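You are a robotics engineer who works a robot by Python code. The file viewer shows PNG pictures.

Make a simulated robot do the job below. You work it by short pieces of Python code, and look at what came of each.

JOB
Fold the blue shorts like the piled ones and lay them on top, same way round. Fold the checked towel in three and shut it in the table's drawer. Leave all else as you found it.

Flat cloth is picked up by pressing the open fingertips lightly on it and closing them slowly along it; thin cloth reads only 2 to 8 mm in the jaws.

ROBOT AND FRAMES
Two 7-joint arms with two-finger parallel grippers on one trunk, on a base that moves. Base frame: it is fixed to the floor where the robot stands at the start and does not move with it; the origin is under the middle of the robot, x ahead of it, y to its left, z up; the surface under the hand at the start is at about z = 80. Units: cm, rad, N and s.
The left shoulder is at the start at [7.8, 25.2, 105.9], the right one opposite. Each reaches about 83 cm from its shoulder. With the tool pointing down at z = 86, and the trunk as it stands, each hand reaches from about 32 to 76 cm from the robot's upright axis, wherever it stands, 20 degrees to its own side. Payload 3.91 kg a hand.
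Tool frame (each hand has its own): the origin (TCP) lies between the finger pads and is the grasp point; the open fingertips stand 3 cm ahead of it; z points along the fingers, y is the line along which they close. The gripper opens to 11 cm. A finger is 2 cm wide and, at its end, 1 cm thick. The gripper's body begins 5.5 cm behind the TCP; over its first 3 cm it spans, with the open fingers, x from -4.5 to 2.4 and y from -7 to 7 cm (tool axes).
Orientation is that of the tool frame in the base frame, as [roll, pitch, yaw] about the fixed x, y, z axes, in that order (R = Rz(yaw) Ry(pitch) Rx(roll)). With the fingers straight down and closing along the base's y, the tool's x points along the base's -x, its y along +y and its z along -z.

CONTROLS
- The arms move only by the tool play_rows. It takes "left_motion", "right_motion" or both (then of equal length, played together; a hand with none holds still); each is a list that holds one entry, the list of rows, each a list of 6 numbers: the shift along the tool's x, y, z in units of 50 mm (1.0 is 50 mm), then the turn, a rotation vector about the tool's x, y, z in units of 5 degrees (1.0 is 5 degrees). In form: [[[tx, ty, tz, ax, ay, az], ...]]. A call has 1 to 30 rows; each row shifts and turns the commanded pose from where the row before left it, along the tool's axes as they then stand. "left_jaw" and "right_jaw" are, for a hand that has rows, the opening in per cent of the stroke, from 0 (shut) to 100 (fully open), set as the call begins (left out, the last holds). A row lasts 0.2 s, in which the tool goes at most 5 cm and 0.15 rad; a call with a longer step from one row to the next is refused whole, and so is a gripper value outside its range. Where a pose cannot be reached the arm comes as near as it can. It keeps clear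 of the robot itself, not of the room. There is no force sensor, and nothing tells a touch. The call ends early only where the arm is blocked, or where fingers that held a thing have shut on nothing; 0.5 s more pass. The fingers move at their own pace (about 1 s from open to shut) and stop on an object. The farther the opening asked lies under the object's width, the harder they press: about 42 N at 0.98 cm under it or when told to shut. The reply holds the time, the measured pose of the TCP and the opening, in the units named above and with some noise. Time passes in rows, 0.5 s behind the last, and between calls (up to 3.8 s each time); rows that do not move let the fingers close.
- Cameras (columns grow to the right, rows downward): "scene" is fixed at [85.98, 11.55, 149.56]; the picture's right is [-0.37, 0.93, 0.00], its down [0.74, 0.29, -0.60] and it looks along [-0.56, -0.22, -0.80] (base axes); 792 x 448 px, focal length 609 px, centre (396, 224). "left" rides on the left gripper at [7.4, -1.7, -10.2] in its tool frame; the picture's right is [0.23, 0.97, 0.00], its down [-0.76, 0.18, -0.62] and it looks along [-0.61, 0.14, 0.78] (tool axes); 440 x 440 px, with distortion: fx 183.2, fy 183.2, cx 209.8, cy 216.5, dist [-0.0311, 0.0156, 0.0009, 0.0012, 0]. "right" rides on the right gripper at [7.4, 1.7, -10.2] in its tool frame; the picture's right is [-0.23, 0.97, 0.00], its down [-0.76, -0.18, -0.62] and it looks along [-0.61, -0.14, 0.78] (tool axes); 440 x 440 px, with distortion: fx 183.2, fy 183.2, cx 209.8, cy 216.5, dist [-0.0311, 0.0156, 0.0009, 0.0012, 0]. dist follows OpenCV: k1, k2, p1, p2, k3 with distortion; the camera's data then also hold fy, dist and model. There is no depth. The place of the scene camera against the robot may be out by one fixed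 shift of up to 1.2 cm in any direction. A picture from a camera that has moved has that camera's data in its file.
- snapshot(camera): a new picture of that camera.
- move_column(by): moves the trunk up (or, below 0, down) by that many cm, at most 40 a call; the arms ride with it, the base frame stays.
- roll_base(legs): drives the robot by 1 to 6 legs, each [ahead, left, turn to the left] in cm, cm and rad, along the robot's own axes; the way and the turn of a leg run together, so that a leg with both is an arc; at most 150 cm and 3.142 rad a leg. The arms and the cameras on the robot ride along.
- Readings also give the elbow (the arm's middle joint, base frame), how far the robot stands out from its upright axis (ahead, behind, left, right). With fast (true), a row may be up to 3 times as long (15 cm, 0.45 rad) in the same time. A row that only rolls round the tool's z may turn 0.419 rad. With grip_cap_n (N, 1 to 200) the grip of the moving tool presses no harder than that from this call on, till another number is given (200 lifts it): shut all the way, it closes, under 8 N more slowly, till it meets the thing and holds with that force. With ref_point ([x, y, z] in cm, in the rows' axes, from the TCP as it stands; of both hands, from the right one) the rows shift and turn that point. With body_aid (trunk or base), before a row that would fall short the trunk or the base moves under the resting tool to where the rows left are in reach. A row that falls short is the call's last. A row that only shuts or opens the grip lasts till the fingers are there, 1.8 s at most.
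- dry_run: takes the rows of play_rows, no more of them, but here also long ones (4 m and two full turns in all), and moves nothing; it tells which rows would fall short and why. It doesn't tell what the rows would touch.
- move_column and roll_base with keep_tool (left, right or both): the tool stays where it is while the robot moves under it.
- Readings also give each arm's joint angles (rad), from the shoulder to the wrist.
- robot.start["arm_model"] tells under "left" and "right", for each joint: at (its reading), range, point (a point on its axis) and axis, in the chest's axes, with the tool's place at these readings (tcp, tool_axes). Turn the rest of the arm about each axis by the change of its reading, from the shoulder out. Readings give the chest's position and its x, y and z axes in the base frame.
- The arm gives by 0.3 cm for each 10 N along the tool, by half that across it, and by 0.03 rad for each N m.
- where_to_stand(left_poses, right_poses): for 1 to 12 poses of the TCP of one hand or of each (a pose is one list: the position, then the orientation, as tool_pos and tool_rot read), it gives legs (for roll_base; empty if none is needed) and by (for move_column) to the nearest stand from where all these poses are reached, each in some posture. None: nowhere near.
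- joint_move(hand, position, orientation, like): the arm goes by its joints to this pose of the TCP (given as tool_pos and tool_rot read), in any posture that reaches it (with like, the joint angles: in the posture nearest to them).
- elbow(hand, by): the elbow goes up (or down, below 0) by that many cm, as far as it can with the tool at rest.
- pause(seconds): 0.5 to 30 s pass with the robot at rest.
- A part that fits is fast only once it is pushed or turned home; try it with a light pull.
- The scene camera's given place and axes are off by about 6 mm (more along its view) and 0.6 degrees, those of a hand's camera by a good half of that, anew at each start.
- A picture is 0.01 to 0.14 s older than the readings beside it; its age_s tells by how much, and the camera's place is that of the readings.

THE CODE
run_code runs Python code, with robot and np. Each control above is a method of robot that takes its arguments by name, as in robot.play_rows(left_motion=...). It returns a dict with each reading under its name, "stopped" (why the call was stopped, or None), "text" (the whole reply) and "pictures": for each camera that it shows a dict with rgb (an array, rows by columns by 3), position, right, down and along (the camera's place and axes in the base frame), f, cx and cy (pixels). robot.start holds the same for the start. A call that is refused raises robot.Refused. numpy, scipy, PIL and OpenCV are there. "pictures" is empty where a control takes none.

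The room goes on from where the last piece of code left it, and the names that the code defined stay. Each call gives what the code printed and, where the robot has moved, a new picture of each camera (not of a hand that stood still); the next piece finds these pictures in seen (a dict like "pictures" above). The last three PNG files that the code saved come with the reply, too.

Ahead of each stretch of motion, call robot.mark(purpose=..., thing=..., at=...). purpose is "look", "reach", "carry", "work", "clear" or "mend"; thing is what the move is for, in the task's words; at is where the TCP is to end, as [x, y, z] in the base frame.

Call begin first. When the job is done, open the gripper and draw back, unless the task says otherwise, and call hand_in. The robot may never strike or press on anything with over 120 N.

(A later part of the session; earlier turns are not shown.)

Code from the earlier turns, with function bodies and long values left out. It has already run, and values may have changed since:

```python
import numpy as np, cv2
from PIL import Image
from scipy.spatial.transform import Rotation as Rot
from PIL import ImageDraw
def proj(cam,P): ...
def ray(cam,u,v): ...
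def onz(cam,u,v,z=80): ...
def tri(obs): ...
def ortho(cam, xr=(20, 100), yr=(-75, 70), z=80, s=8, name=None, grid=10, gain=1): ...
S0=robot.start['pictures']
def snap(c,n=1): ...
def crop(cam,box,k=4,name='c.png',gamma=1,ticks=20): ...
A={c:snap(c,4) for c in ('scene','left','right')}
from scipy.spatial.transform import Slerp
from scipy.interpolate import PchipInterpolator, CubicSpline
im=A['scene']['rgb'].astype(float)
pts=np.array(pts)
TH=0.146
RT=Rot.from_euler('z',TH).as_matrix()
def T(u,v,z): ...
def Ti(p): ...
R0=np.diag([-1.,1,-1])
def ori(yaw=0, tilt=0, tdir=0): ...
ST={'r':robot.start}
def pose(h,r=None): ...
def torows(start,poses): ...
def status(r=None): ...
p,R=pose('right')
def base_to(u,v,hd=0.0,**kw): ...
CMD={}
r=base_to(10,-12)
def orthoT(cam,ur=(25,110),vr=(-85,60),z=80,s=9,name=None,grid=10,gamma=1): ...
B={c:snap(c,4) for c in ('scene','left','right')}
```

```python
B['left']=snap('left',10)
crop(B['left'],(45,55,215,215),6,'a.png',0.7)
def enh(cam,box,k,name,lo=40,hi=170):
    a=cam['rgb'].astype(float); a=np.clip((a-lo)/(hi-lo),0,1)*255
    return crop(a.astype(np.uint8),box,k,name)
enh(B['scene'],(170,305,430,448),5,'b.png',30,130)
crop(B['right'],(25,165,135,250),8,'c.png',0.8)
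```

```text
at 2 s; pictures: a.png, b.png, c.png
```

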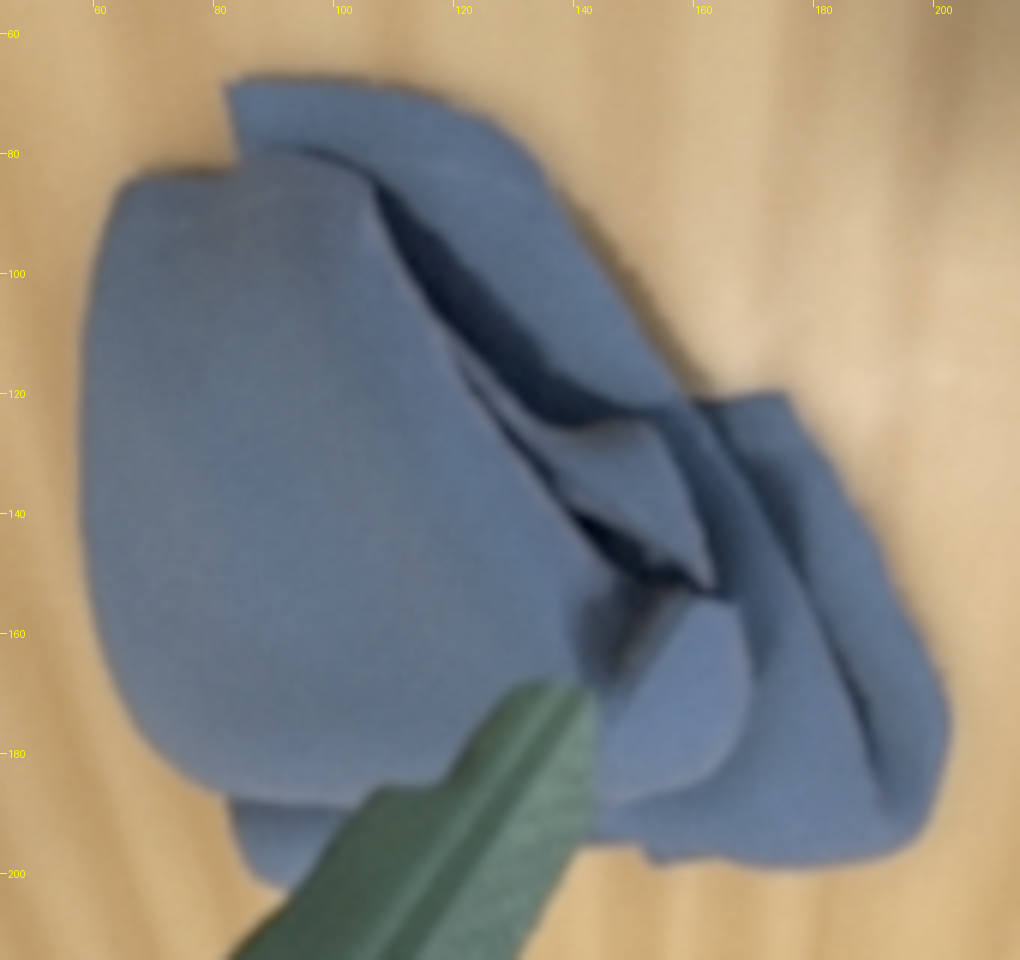

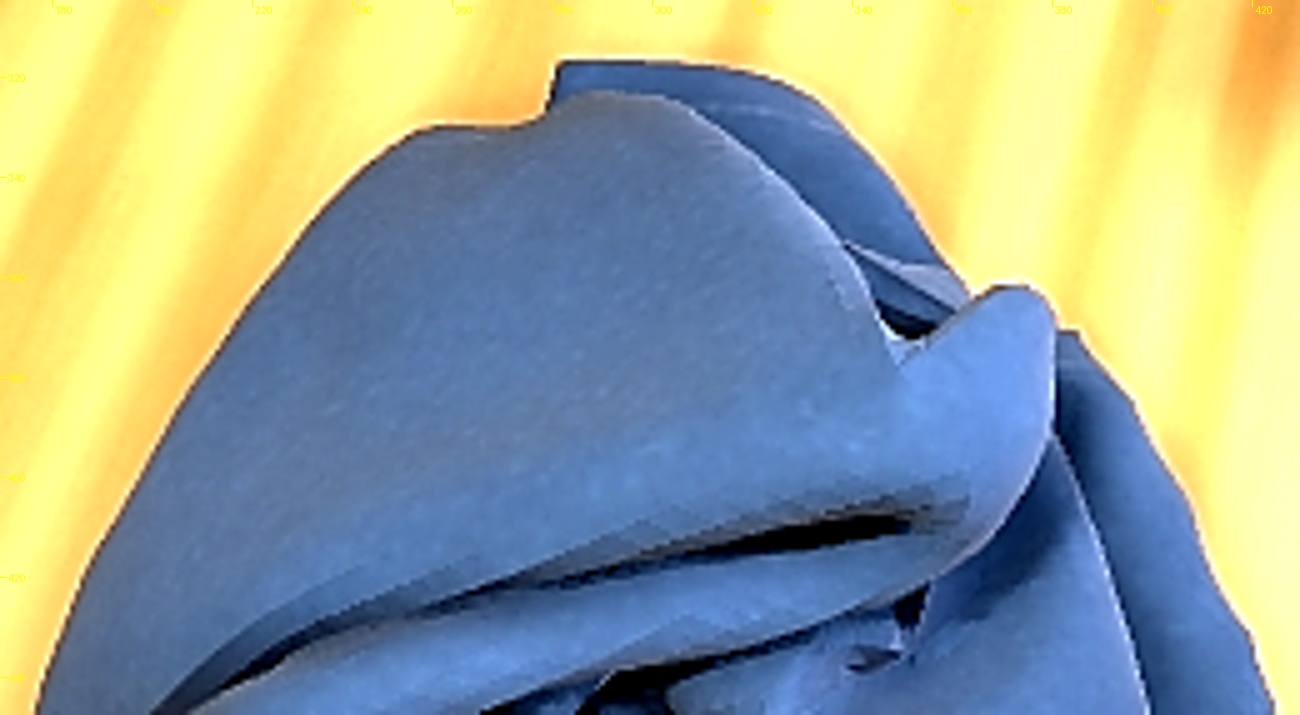

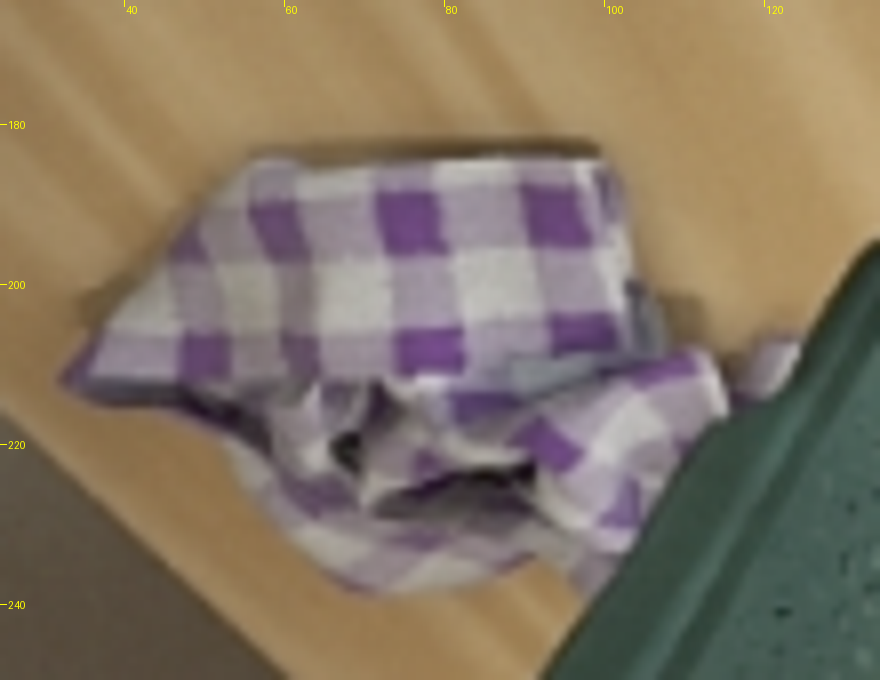

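```python
def cur(h):
    return CMD[h] if h in CMD else pose(h)
def path(start,wps,n=None,step=3.5,rstep=0.12,ease=True):
    # smooth path from start through wps [(pos,R)], returns function of s in 0..1 and rows needed
    P=np.array([start[0]]+[w[0] for w in wps]);Rs=Rot.from_matrix([start[1]]+[w[1] for w in wps])
    seg=np.array([max(np.linalg.norm(P[i+1]-P[i])/step,(Rs[i].inv()*Rs[i+1]).magnitude()/rstep,1e-3) for i in range(len(P)-1)])
    return P,Rs,seg
def plan(tg,step=3.5,rstep=0.11,n=None,starts=None):
    # tg: {hand:[(pos,R),...]} with equal numbers of waypoints -> {hand:[poses]}
    d={h:path((starts or {}).get(h) or cur(h),w,step=step,rstep=rstep) for h,w in tg.items()}
    seg=np.max([x[2] for x in d.values()],0);t=np.r_[0,np.cumsum(seg)]
    N=n or max(2,int(np.ceil(t[-1]))+1)
    while True:
        w=np.ones(N)
        if N>=4: w[0]=.5;w[-1]=.4
        if N>=8: w[1]=.85;w[-2]=.75
        s=np.minimum(np.cumsum(w)/w.sum()*t[-1],t[-1])
        out={};ok=True
        for h,(P,Rs,_) in d.items():
            pp=PchipInterpolator(t,P)(s);rr=Slerp(t,Rs)(s).as_matrix()
            out[h]=list(zip(pp,rr))
            rows=np.array(torows((P[0],Rs[0].as_matrix()),out[h]))
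            if np.linalg.norm(rows[:,:3],axis=1).max()>0.99 or np.linalg.norm(rows[:,3:],axis=1).max()*np.radians(5)>0.148: ok=False
        if ok: return out
        N+=1
def play(pl,jaw=None,**kw):
    N=len(next(iter(pl.values())));jaw=jaw or {}
    nch=int(np.ceil(N/30));sz=int(np.ceil(N/nch))
    for i in range(0,N,sz):
        a=dict(kw)
        for h,ps in pl.items():
            a[h+'_motion']=[torows(cur(h),ps[i:i+sz])]
            if h in jaw and i==0: a[h+'_jaw']=float(jaw[h])
        r=robot.play_rows(**a);ST['r']=r
        for h,ps in pl.items(): CMD[h]=ps[i:i+sz][-1]
        if r['stopped']:
            print('STOPPED',r['stopped']);print(r['text']);CMD.clear();break
    for h in pl:
        p,R=pose(h);q,Q=pl[h][-1]
        e=Ti(p-q);er=Rot.from_matrix(Q.T@R).magnitude()
        if np.linalg.norm(e)>0.2 or er>0.015: print(h,'off by',e.round(2),round(er,3))
    return r
def go(L=None,R=None,lj=None,rj=None,step=3.5,rstep=0.11,n=None,**kw):
    tg={}
    if L is not None: tg['left']=L
    if R is not None: tg['right']=R
    jaw={}
    if lj is not None: jaw['left']=lj
    if rj is not None: jaw['right']=rj
    return play(plan(tg,step,rstep,n),jaw,**kw)
def dry(L=None,R=None,step=8,rstep=0.2):
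    tg={}
    if L is not None: tg['left']=L
    if R is not None: tg['right']=R
    pl=plan(tg);N=len(next(iter(pl.values())))
    idx=sorted(set(np.linspace(0,N-1,min(N,28)).round().astype(int)))
    r=robot.dry_run(**{h+'_motion':[torows(cur(h),[ps[i] for i in idx])] for h,ps in pl.items()})
    print(len(idx),'rows:',r['text'])
def W(u,v,z,yaw=0,tilt=0,tdir=0): return (T(u,v,z),ori(yaw,tilt,tdir))
def mark(p,t,w): robot.mark(purpose=p,thing=t,at=[round(float(x),1) for x in w[0]])
w=W(60,-19,101)
mark('reach','blue shorts',w)
go(L=[W(56,6,106)],R=[w]);status()
C={c:snap(c,4) for c in ('right',)}
crop(C['right'],(80,40,340,270),4.5,'a.png',0.7)
```

```text
left T [ 56.02   5.99 106.04] z [-0. -0. -1.] y [ 0.  1. -0.] w 11.0 elb [ 42.  33. 118.] q [ 2.58  0.71 -1.55  1.85 -1.15  1.77 -1.96]
right T [ 59.99 -18.99 101.  ] z [-0. -0. -1.] y [-0.  1. -0.] w 11.0 elb [ 48. -47. 116.] q [ 2.48  0.4  -1.6   1.66 -1.24  1.66 -1.87]
t 3.8 base [ 10.3 -12.4] 0.01 chest [ 16.4 -12.1 107. ] out [54.0, 31.0, 51.0, 42.0] trunk [-32.1, 19.3] stopped None
at 4 s; pictures: scene, right, left, a.png
```

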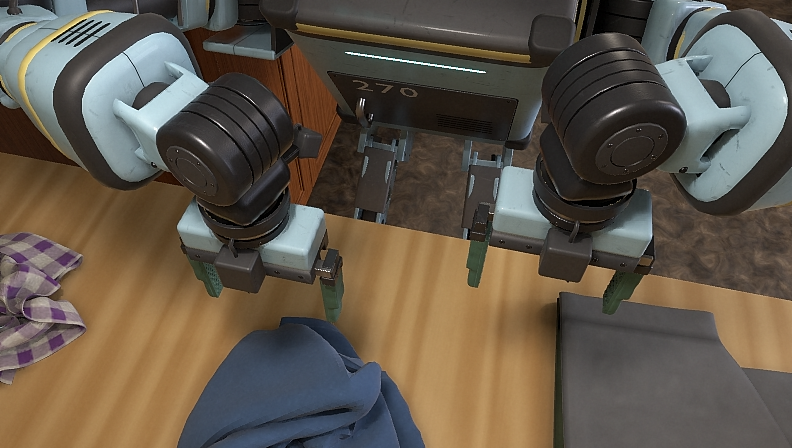

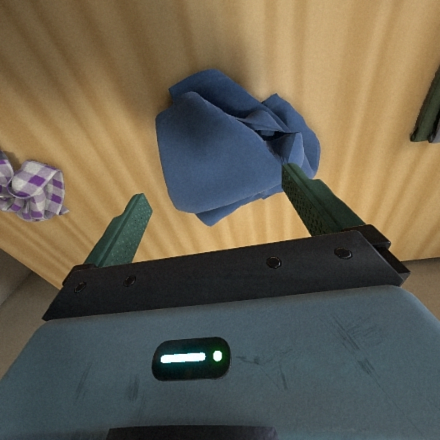

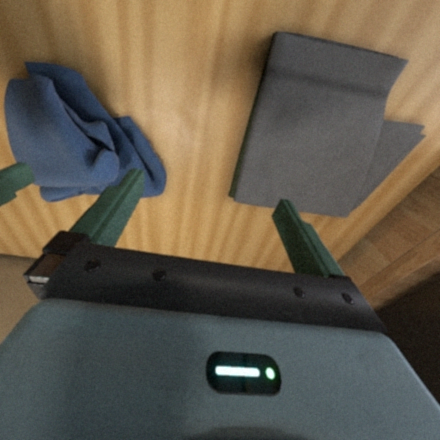

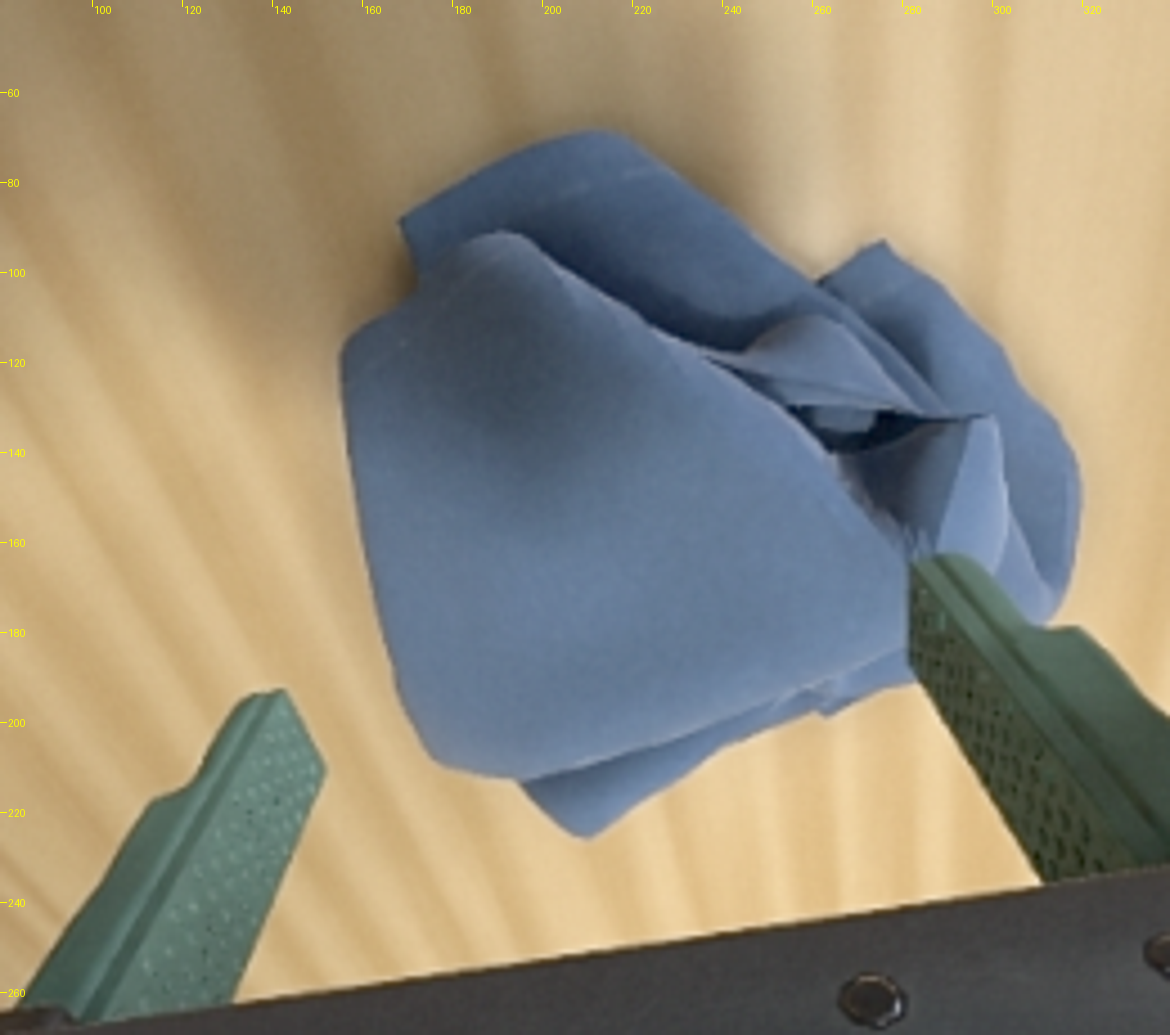

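```python
C['right']=snap('right',12);C['left']=snap('left',8);C['scene']=snap('scene',6)
def hp(cam,box,k,name,sig=4,g=6):
    a=cam['rgb'].astype(float)[...,2]; b=cv2.GaussianBlur(a,(0,0),sig)
    o=np.clip(128+g*(a-b)+0.5*(b-110),0,255).astype(np.uint8)
    return crop(np.dstack([o]*3),box,k,name)
hp(C['right'],(145,55,330,235),6,'a.png',3,8)
hp(C['scene'],(170,305,430,448),5,'b.png',4,8)
crop(C['left'],(0,50,180,215),6,'c.png',0.7)
for nm,o in {'corner':[(C['right'],168.5,88),(C['scene'],281,316.5),(B['left'],82,68.5)],
 'corner2':[(C['right'],276,93),(C['scene'],385,370.5),(B['left'],175.5,120)],
 'horn':[(C['right'],300,132),(C['scene'],374,361),(B['left'],166,154)],
 'tophem':[(C['right'],191,91),(C['scene'],292,322.5),(B['left'],95,80)],
 'tophem r':[(C['right'],155.5,116),(C['scene'],252,330),(B['left'],65,85)]}.items():
    P,e=tri(o);print(nm,Ti(P).round(1),e, Ti(tri([o[0],o[2]])[0]).round(1))
```

```text
corner [ 53.4 -23.7  79.8] [0.53, 0.49, 0.44] [ 53.3 -23.1  80.7]
corner2 [57.4 -8.7 79.9] [0.45, 0.68, 0.63] [57.4 -8.3 79.2]
horn [60.5 -8.7 89. ] [0.41, 1.0, 0.82] [60.7 -8.1 88.1]
tophem [ 54.4 -21.1  81.4] [0.94, 1.0, 0.22] [ 54.1 -20.   83.4]
tophem r [ 56.2 -26.7  80. ] [0.43, 0.33, 0.46] [ 56.2 -26.3  80.4]
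at 4 s; pictures: a.png, b.png, c.png
```

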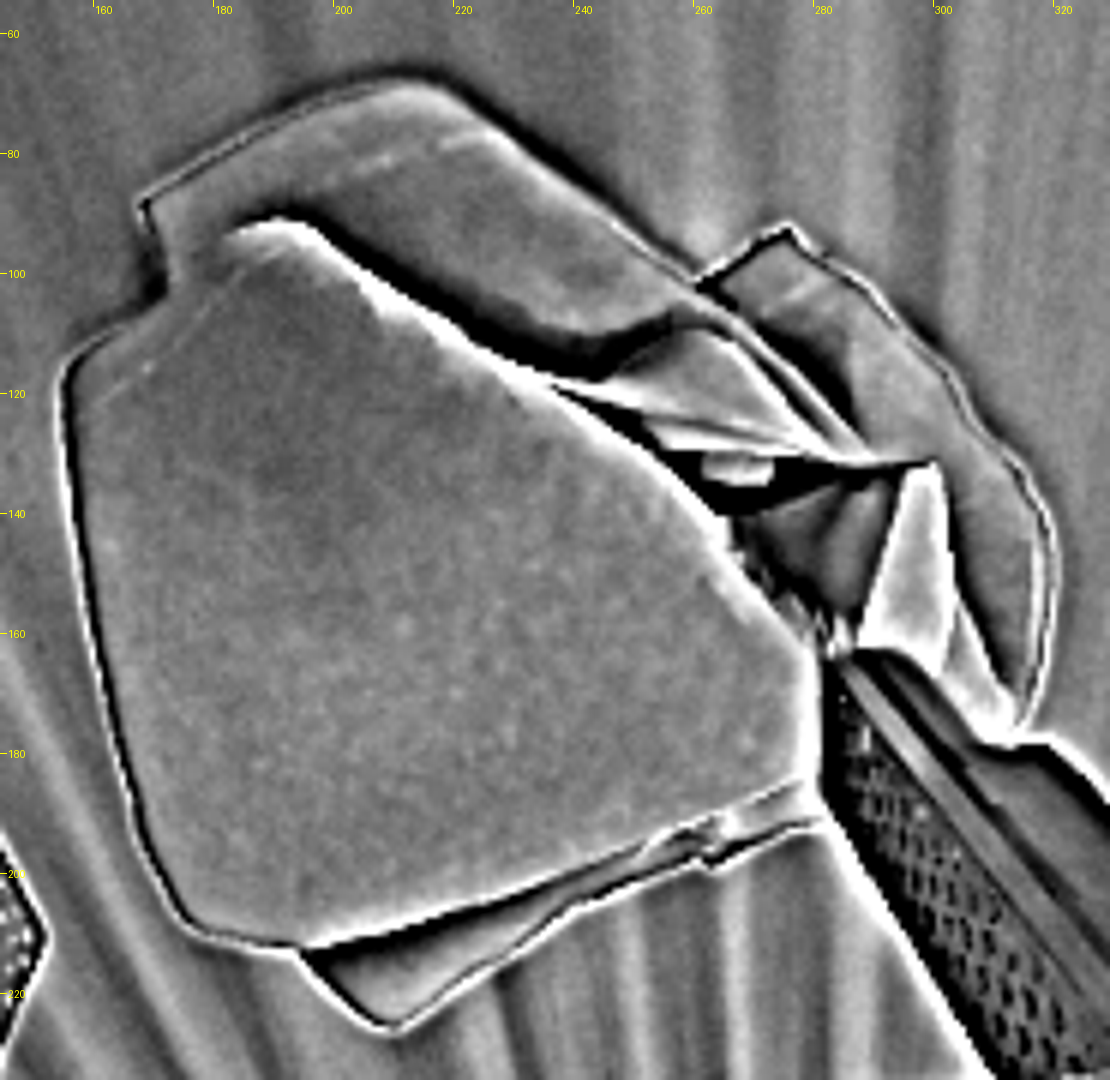

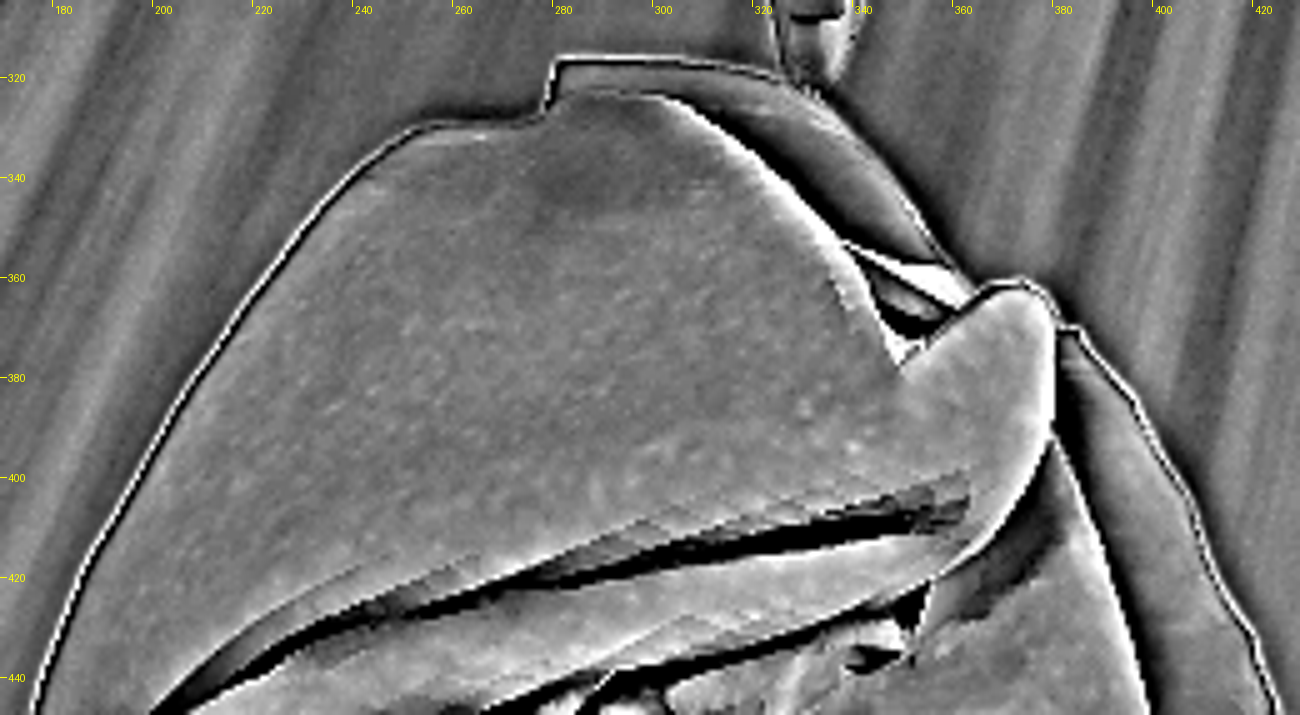

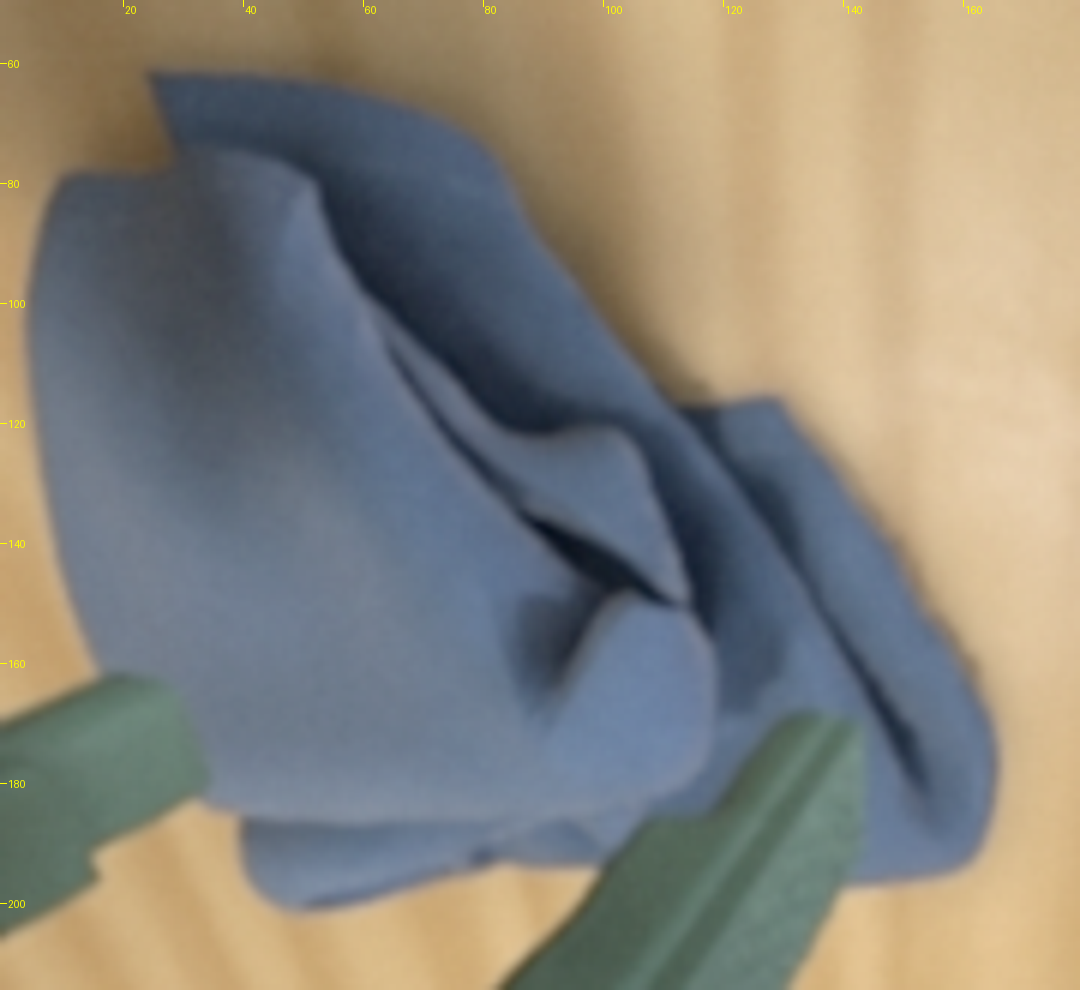

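```python
a=orthoT(C['right'],(48,84),(-34,4),80.4,22,None,2,0.7);b=orthoT(C['left'],(48,84),(-34,4),80.4,22,None,2,0.7)
def side(ims,name):
    o=Image.new('RGB',(sum(i.width for i in ims),max(i.height for i in ims)));x=0
    for i in ims:o.paste(i,(x,0));x+=i.width
    o.save(name)
side([a,b],'a.png')
orthoT(C['scene'],(48,84),(-34,4),80.4,22,'b.png',2,0.7)
# arm model
AM=robot.start['arm_model']
def fk(h,q,r=None):
    r=r or ST['r'];m=AM[h];R=np.eye(3);t=np.zeros(3);pts=[]
    for i in range(7):
        p=np.array(m['point'][i]);a=np.array(m['axis'][i]);a=a/np.linalg.norm(a)
        Ri=Rot.from_rotvec(a*(q[i]-m['at'][i])).as_matrix()
        pts.append(R@p+t); t=t+R@(p-Ri@p);R=R@Ri
    Cc=np.array(r['chest axes']).T;c=np.array(r['chest position'])
    return Cc@(R@np.array(m['tcp'])+t)+c, Cc@R@np.array(m['tool_axes']).T, np.array(pts)@Cc.T+c
for h in ('left','right'):
    p,R,pts=fk(h,ST['r'][h+'_joint angles']);print(Ti(p).round(1),(pts@RT).round(1),np.round(Rot.from_matrix(R).as_euler('xyz'),3),ST['r'][h+'_tool_rot'])
```

```text
[ 56.   6. 106.] [[ 17.9   6.1 105.9]
 [ 17.9  13.1 105.9]
 [ 24.6  19.6 109.2]
 [ 42.2  32.6 117.8]
 [ 48.3  24.9 120.9]
 [ 56.1   6.  125. ]
 [ 56.    6.  119.5]] [-3.141e+00 -3.000e-03 -2.996e+00] [3.142, -0.002, -2.997]
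[ 59.9 -19.  101. ] [[ 18.2 -30.3 105.9]
 [ 18.2 -37.3 105.9]
 [ 26.9 -41.1 109. ]
 [ 48.3 -47.3 116.5]
 [ 53.9 -38.8 118.3]
 [ 60.  -18.9 120. ]
 [ 60.  -18.9 114.5]] [-3.139e+00 -3.000e-03 -2.994e+00] [-3.138, -0.002, -2.993]
at 4 s; pictures: a.png, b.png
```

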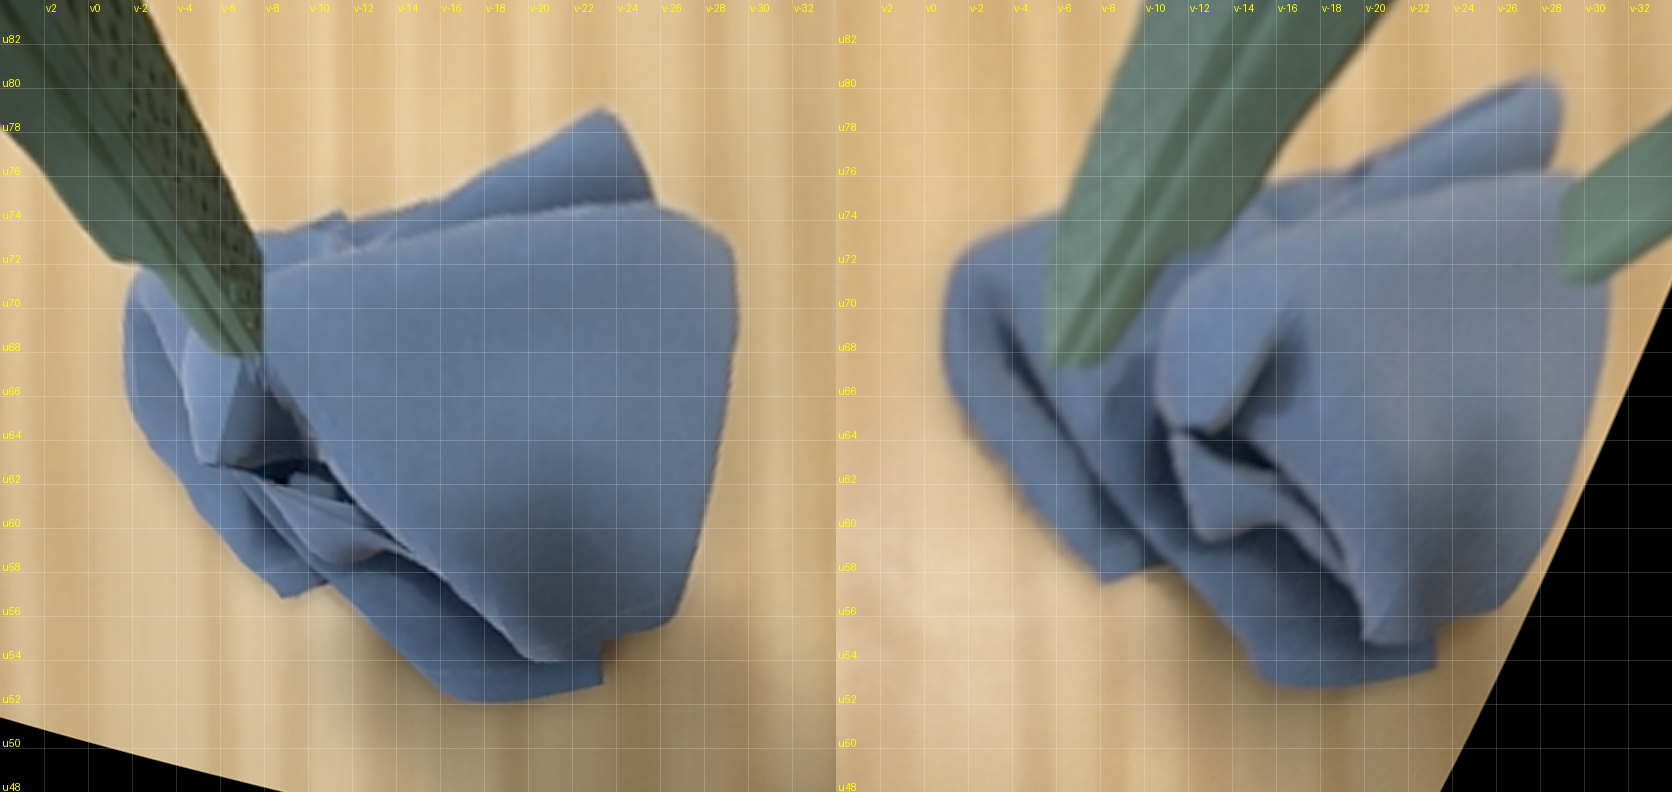

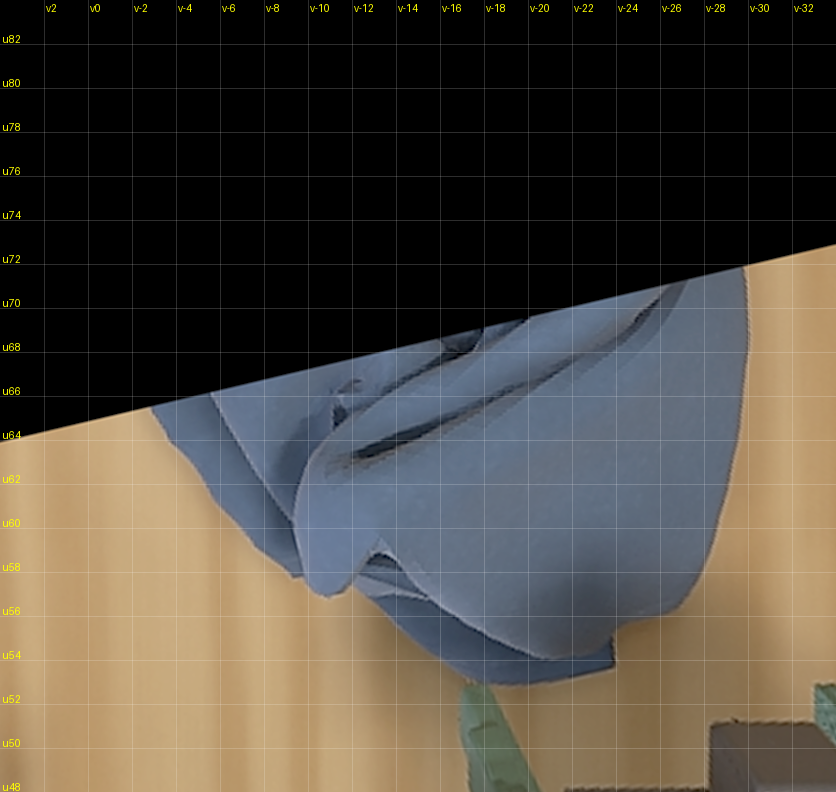

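```python
w=W(57.8,-26.1,83.1,-104)
mark('reach','blue shorts',w)
go(R=[W(57.8,-26.1,91,-104),w],rj=68,rstep=0.14);status()
```

```text
left T [ 56.     6.01 106.04] z [-0. -0. -1.] y [-0.  1. -0.] w 11.0 elb [ 42.  33. 118.] q [ 2.59  0.71 -1.55  1.85 -1.15  1.77 -1.96]
right T [ 57.77 -26.06  83.19] z [ 0. -0. -1.] y [ 0.97 -0.25  0.  ] w 7.51 elb [ 47. -54. 111.] q [ 2.35  0.6  -1.94  1.94 -1.49  1.28 -0.02]
t 7.7 base [ 10.3 -12.4] 0.01 chest [ 16.3 -12.1 107. ] out [54.0, 31.0, 51.0, 49.0] trunk [-32.1, 19.3] stopped None
at 8 s; pictures: scene, right
```

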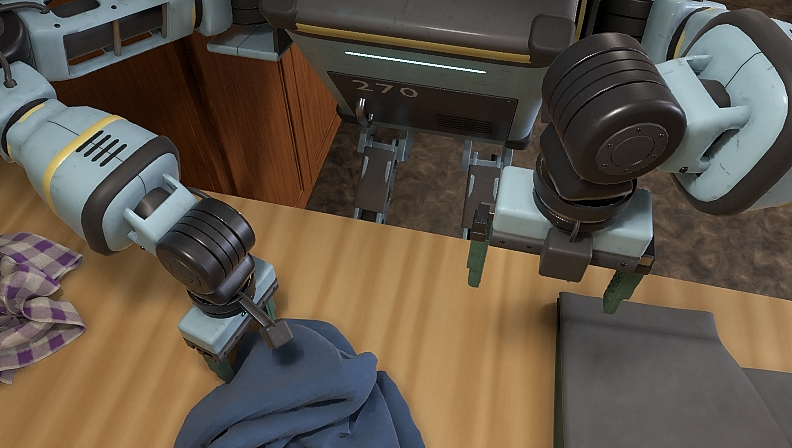

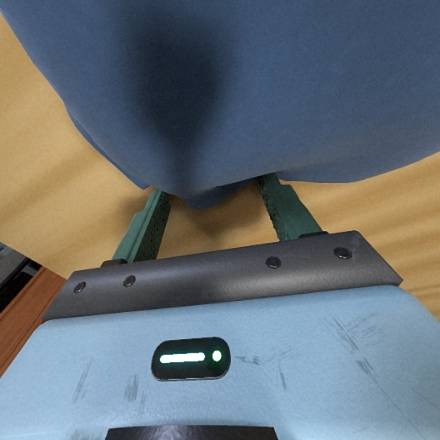

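```python
def jaw(lj=None,rj=None,n=1,**kw):
    a=dict(kw)
    if lj is not None: a['left_motion']=[[[0.]*6]*n];a['left_jaw']=float(lj)
    if rj is not None: a['right_motion']=[[[0.]*6]*n];a['right_jaw']=float(rj)
    r=robot.play_rows(**a);ST['r']=r
    if r['stopped']: print('STOPPED',r['stopped'])
    print('t',r['clock'],'widths',r['left_width'],r['right_width'],'z',r['left_tool_pos'][2],r['right_tool_pos'][2]);return r
r=jaw(rj=0);print(r['text'][:300]);status()
```

```text
t 13.3 widths 11.0 0.65 z 106.03 83.18
clock: 13.3
left_tool_pos: [54.55, 14.09, 106.03]
left_tool_rot: [3.142, -0.002, -2.995]
left_width: 11.0
left_joint angles: [2.587, 0.707, -1.55, 1.852, -1.148, 1.772, -1.958]
left_elbow: [37.01, 38.41, 117.82]
right_tool_pos: [61.06, -17.37, 83.18]
right_tool_rot: [3.14, -0.003, 1.473]
right_width
left T [ 56.02   6.   106.03] z [-0. -0. -1.] y [-0.  1. -0.] w 11.0 elb [ 42.  33. 118.] q [ 2.59  0.71 -1.55  1.85 -1.15  1.77 -1.96]
right T [ 57.88 -26.07  83.18] z [ 0.  0. -1.] y [ 0.97 -0.24  0.  ] w 0.65 elb [ 47. -54. 111.] q [ 2.35  0.6  -1.94  1.94 -1.5   1.27 -0.03]
t 13.3 base [ 10.3 -12.4] 0.01 chest [ 16.4 -12.1 107. ] out [54.0, 31.0, 51.0, 49.0] trunk [-32.1, 19.3] stopped None
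at 13 s; pictures: scene, right
```

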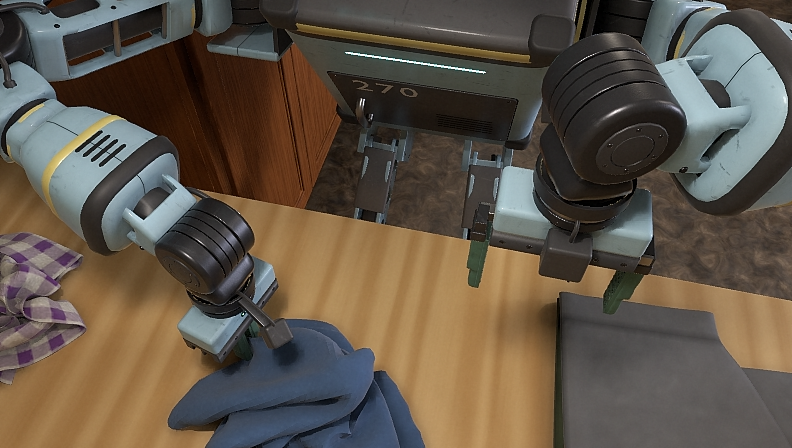

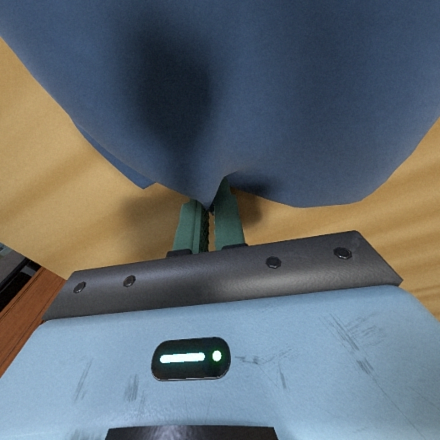

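```python
w=W(58,-32,118,-100)
mark('work','blue shorts',w)
go(R=[W(58,-27,92,-104),w],step=3);status()
```

```text
left T [ 56.03   6.   106.02] z [-0. -0. -1.] y [-0.  1. -0.] w 11.0 elb [ 42.  33. 118.] q [ 2.6   0.71 -1.57  1.85 -1.14  1.76 -1.96]
right T [ 57.96 -32.02 118.  ] z [-0.  0. -1.] y [ 0.98 -0.18 -0.  ] w 0.65 elb [ 40. -54. 124.] q [ 2.84  0.62 -1.64  1.51 -0.99  1.93 -0.4 ]
t 16.3 base [ 10.3 -12.4] 0.01 chest [ 16.4 -12.1 107. ] out [53.0, 31.0, 51.0, 49.0] trunk [-32.1, 19.3] stopped None
at 17 s; pictures: scene, right
```

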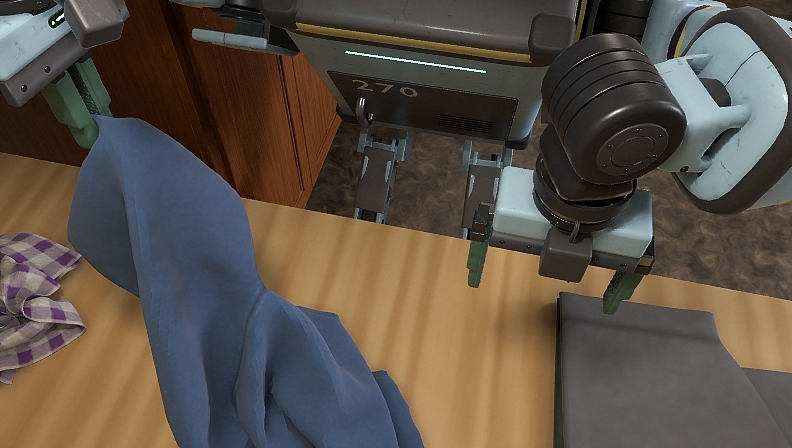

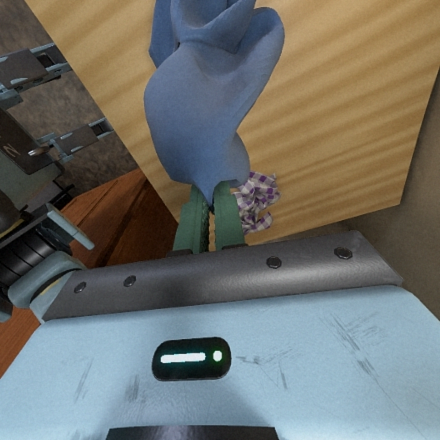

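```python
D={c:snap(c,6) for c in ('scene','left','right')}
crop(D['scene'],(50,90,440,448),3,'a.png',0.65)
crop(D['left'],(0,0,220,260),4,'b.png',0.7)
hp(D['scene'],(50,90,440,448),3,'c.png',4,8)
```

```text
at 17 s; pictures: a.png, b.png, c.png
```

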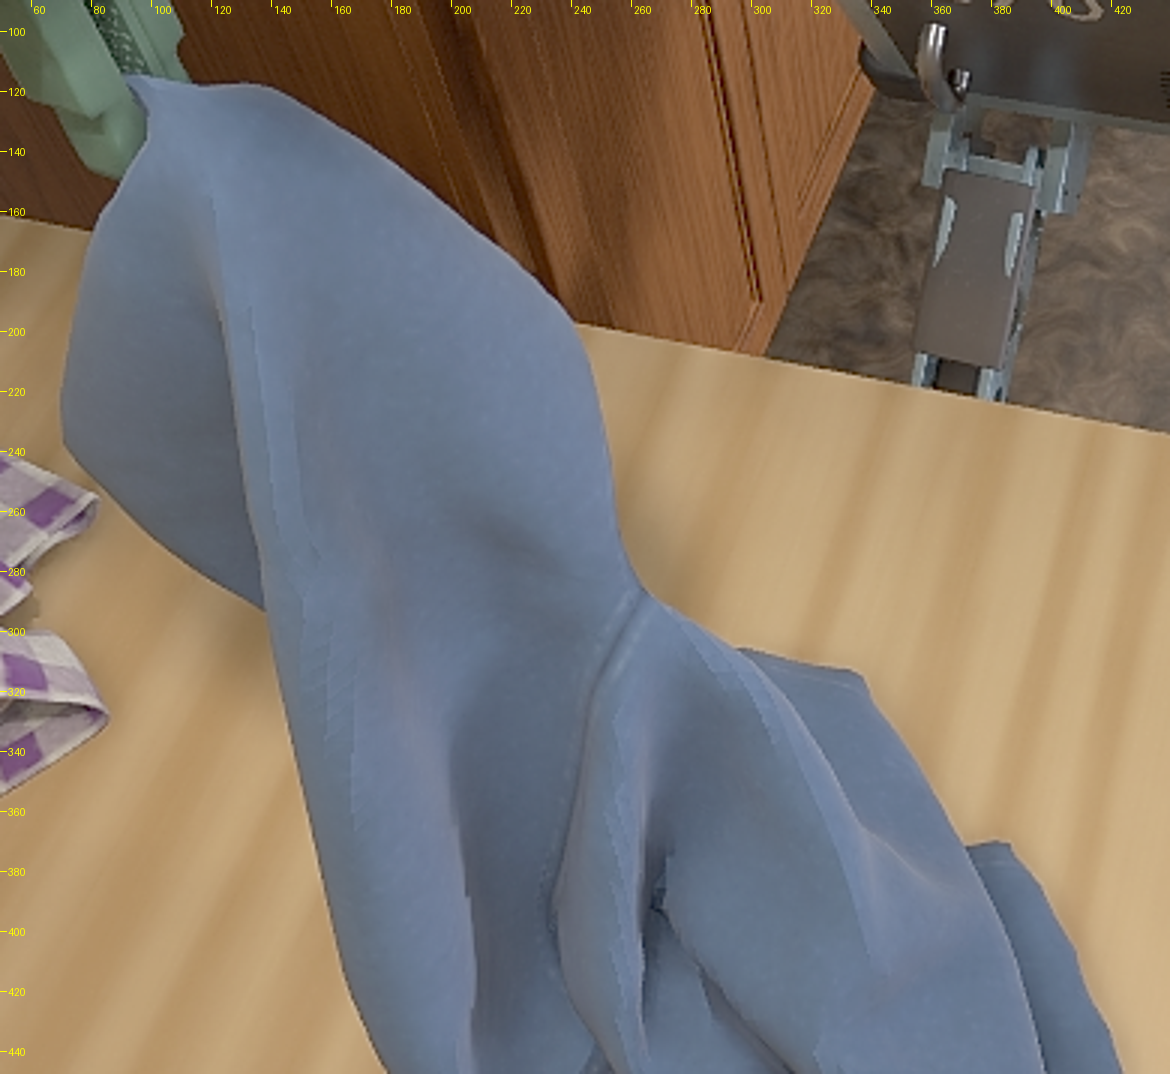

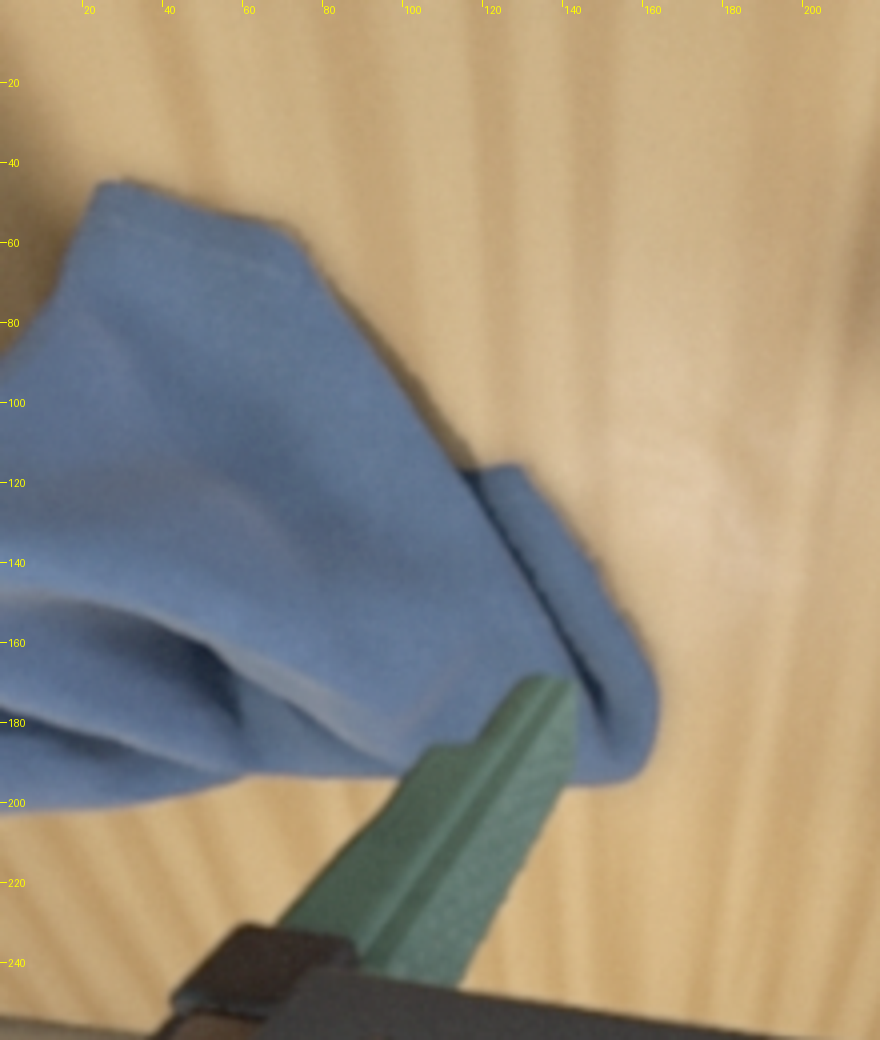

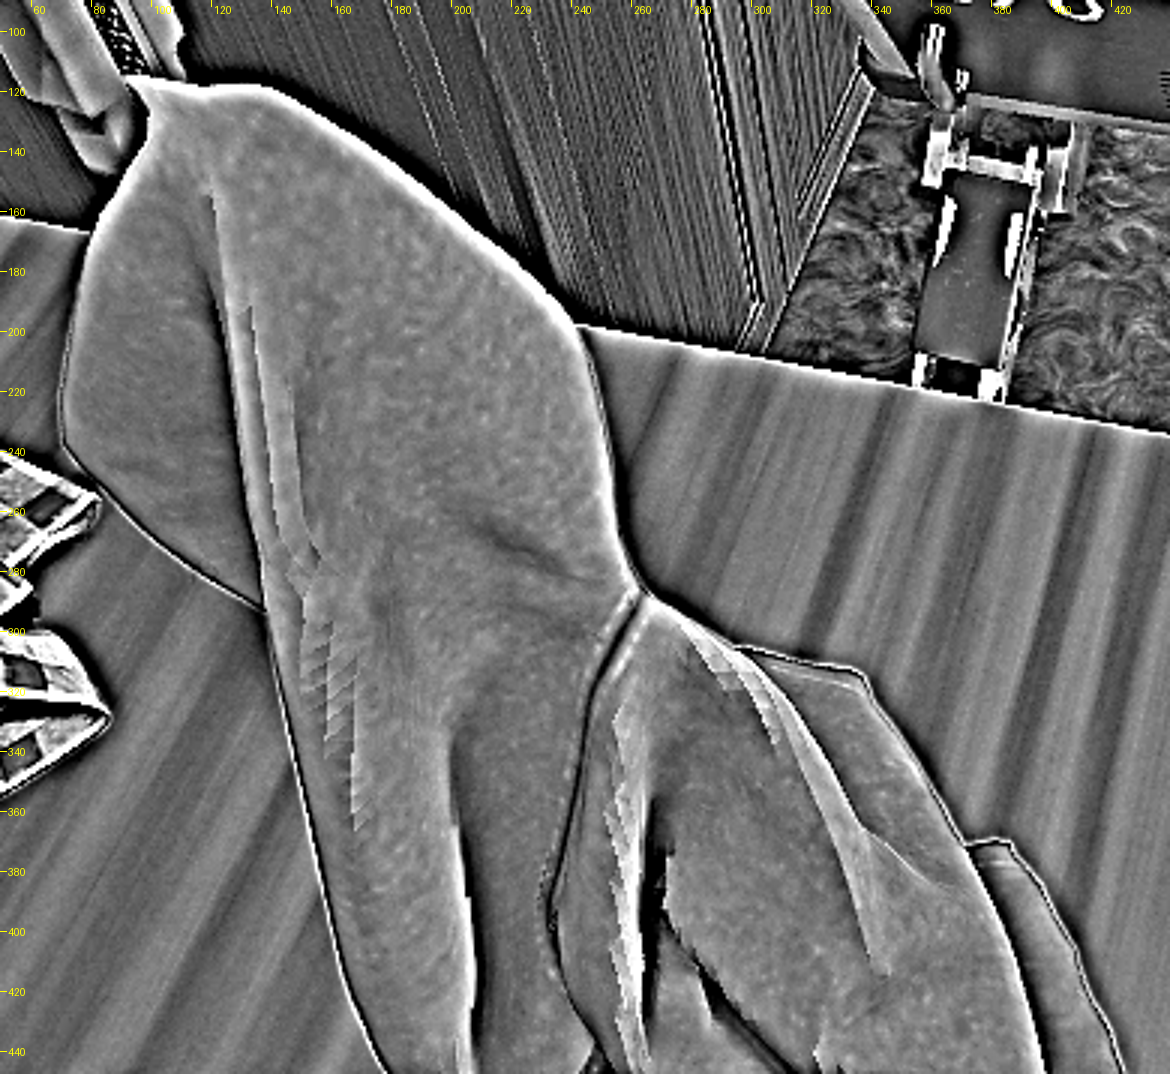

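```python
crop(D['right'],(130,0,310,230),5,'a.png',0.7)
a=orthoT(D['left'],(46,76),(-30,4),80.4,22,None,2,0.7);b=orthoT(D['scene'],(46,76),(-30,4),80.4,22,None,2,0.7)
side([a,b],'b.png')
# chest plate corner seen from two base stands
def inbase(cam,r):
    x,y,h=r['robot x, y, heading'];R=Rot.from_euler('z',h).as_matrix();c=dict(cam)
    c['position']=R.T@(cam['position']-np.array([x,y,0]))
    for k in('right','down','along'):c[k]=R.T@cam[k]
    return c
print(tri([(inbase(S0['scene'],robot.start),419,29),(inbase(D['scene'],ST['r']),328,72)]))
print(tri([(inbase(S0['scene'],robot.start),446,64),(inbase(D['scene'],ST['r']),361,100)]))
print(tri([(inbase(S0['scene'],robot.start),440,9),(inbase(D['scene'],ST['r']),346,52)]))
```

```text
(array([  8.84167789, -15.26379662,  91.74524964]), [0.24, 0.24])
(array([  0.56883667, -12.90430063,  79.68326899]), [0.14, 0.14])
(array([ 11.80080679, -11.19118311,  98.13889108]), [0.17, 0.17])
at 17 s; pictures: a.png, b.png
```

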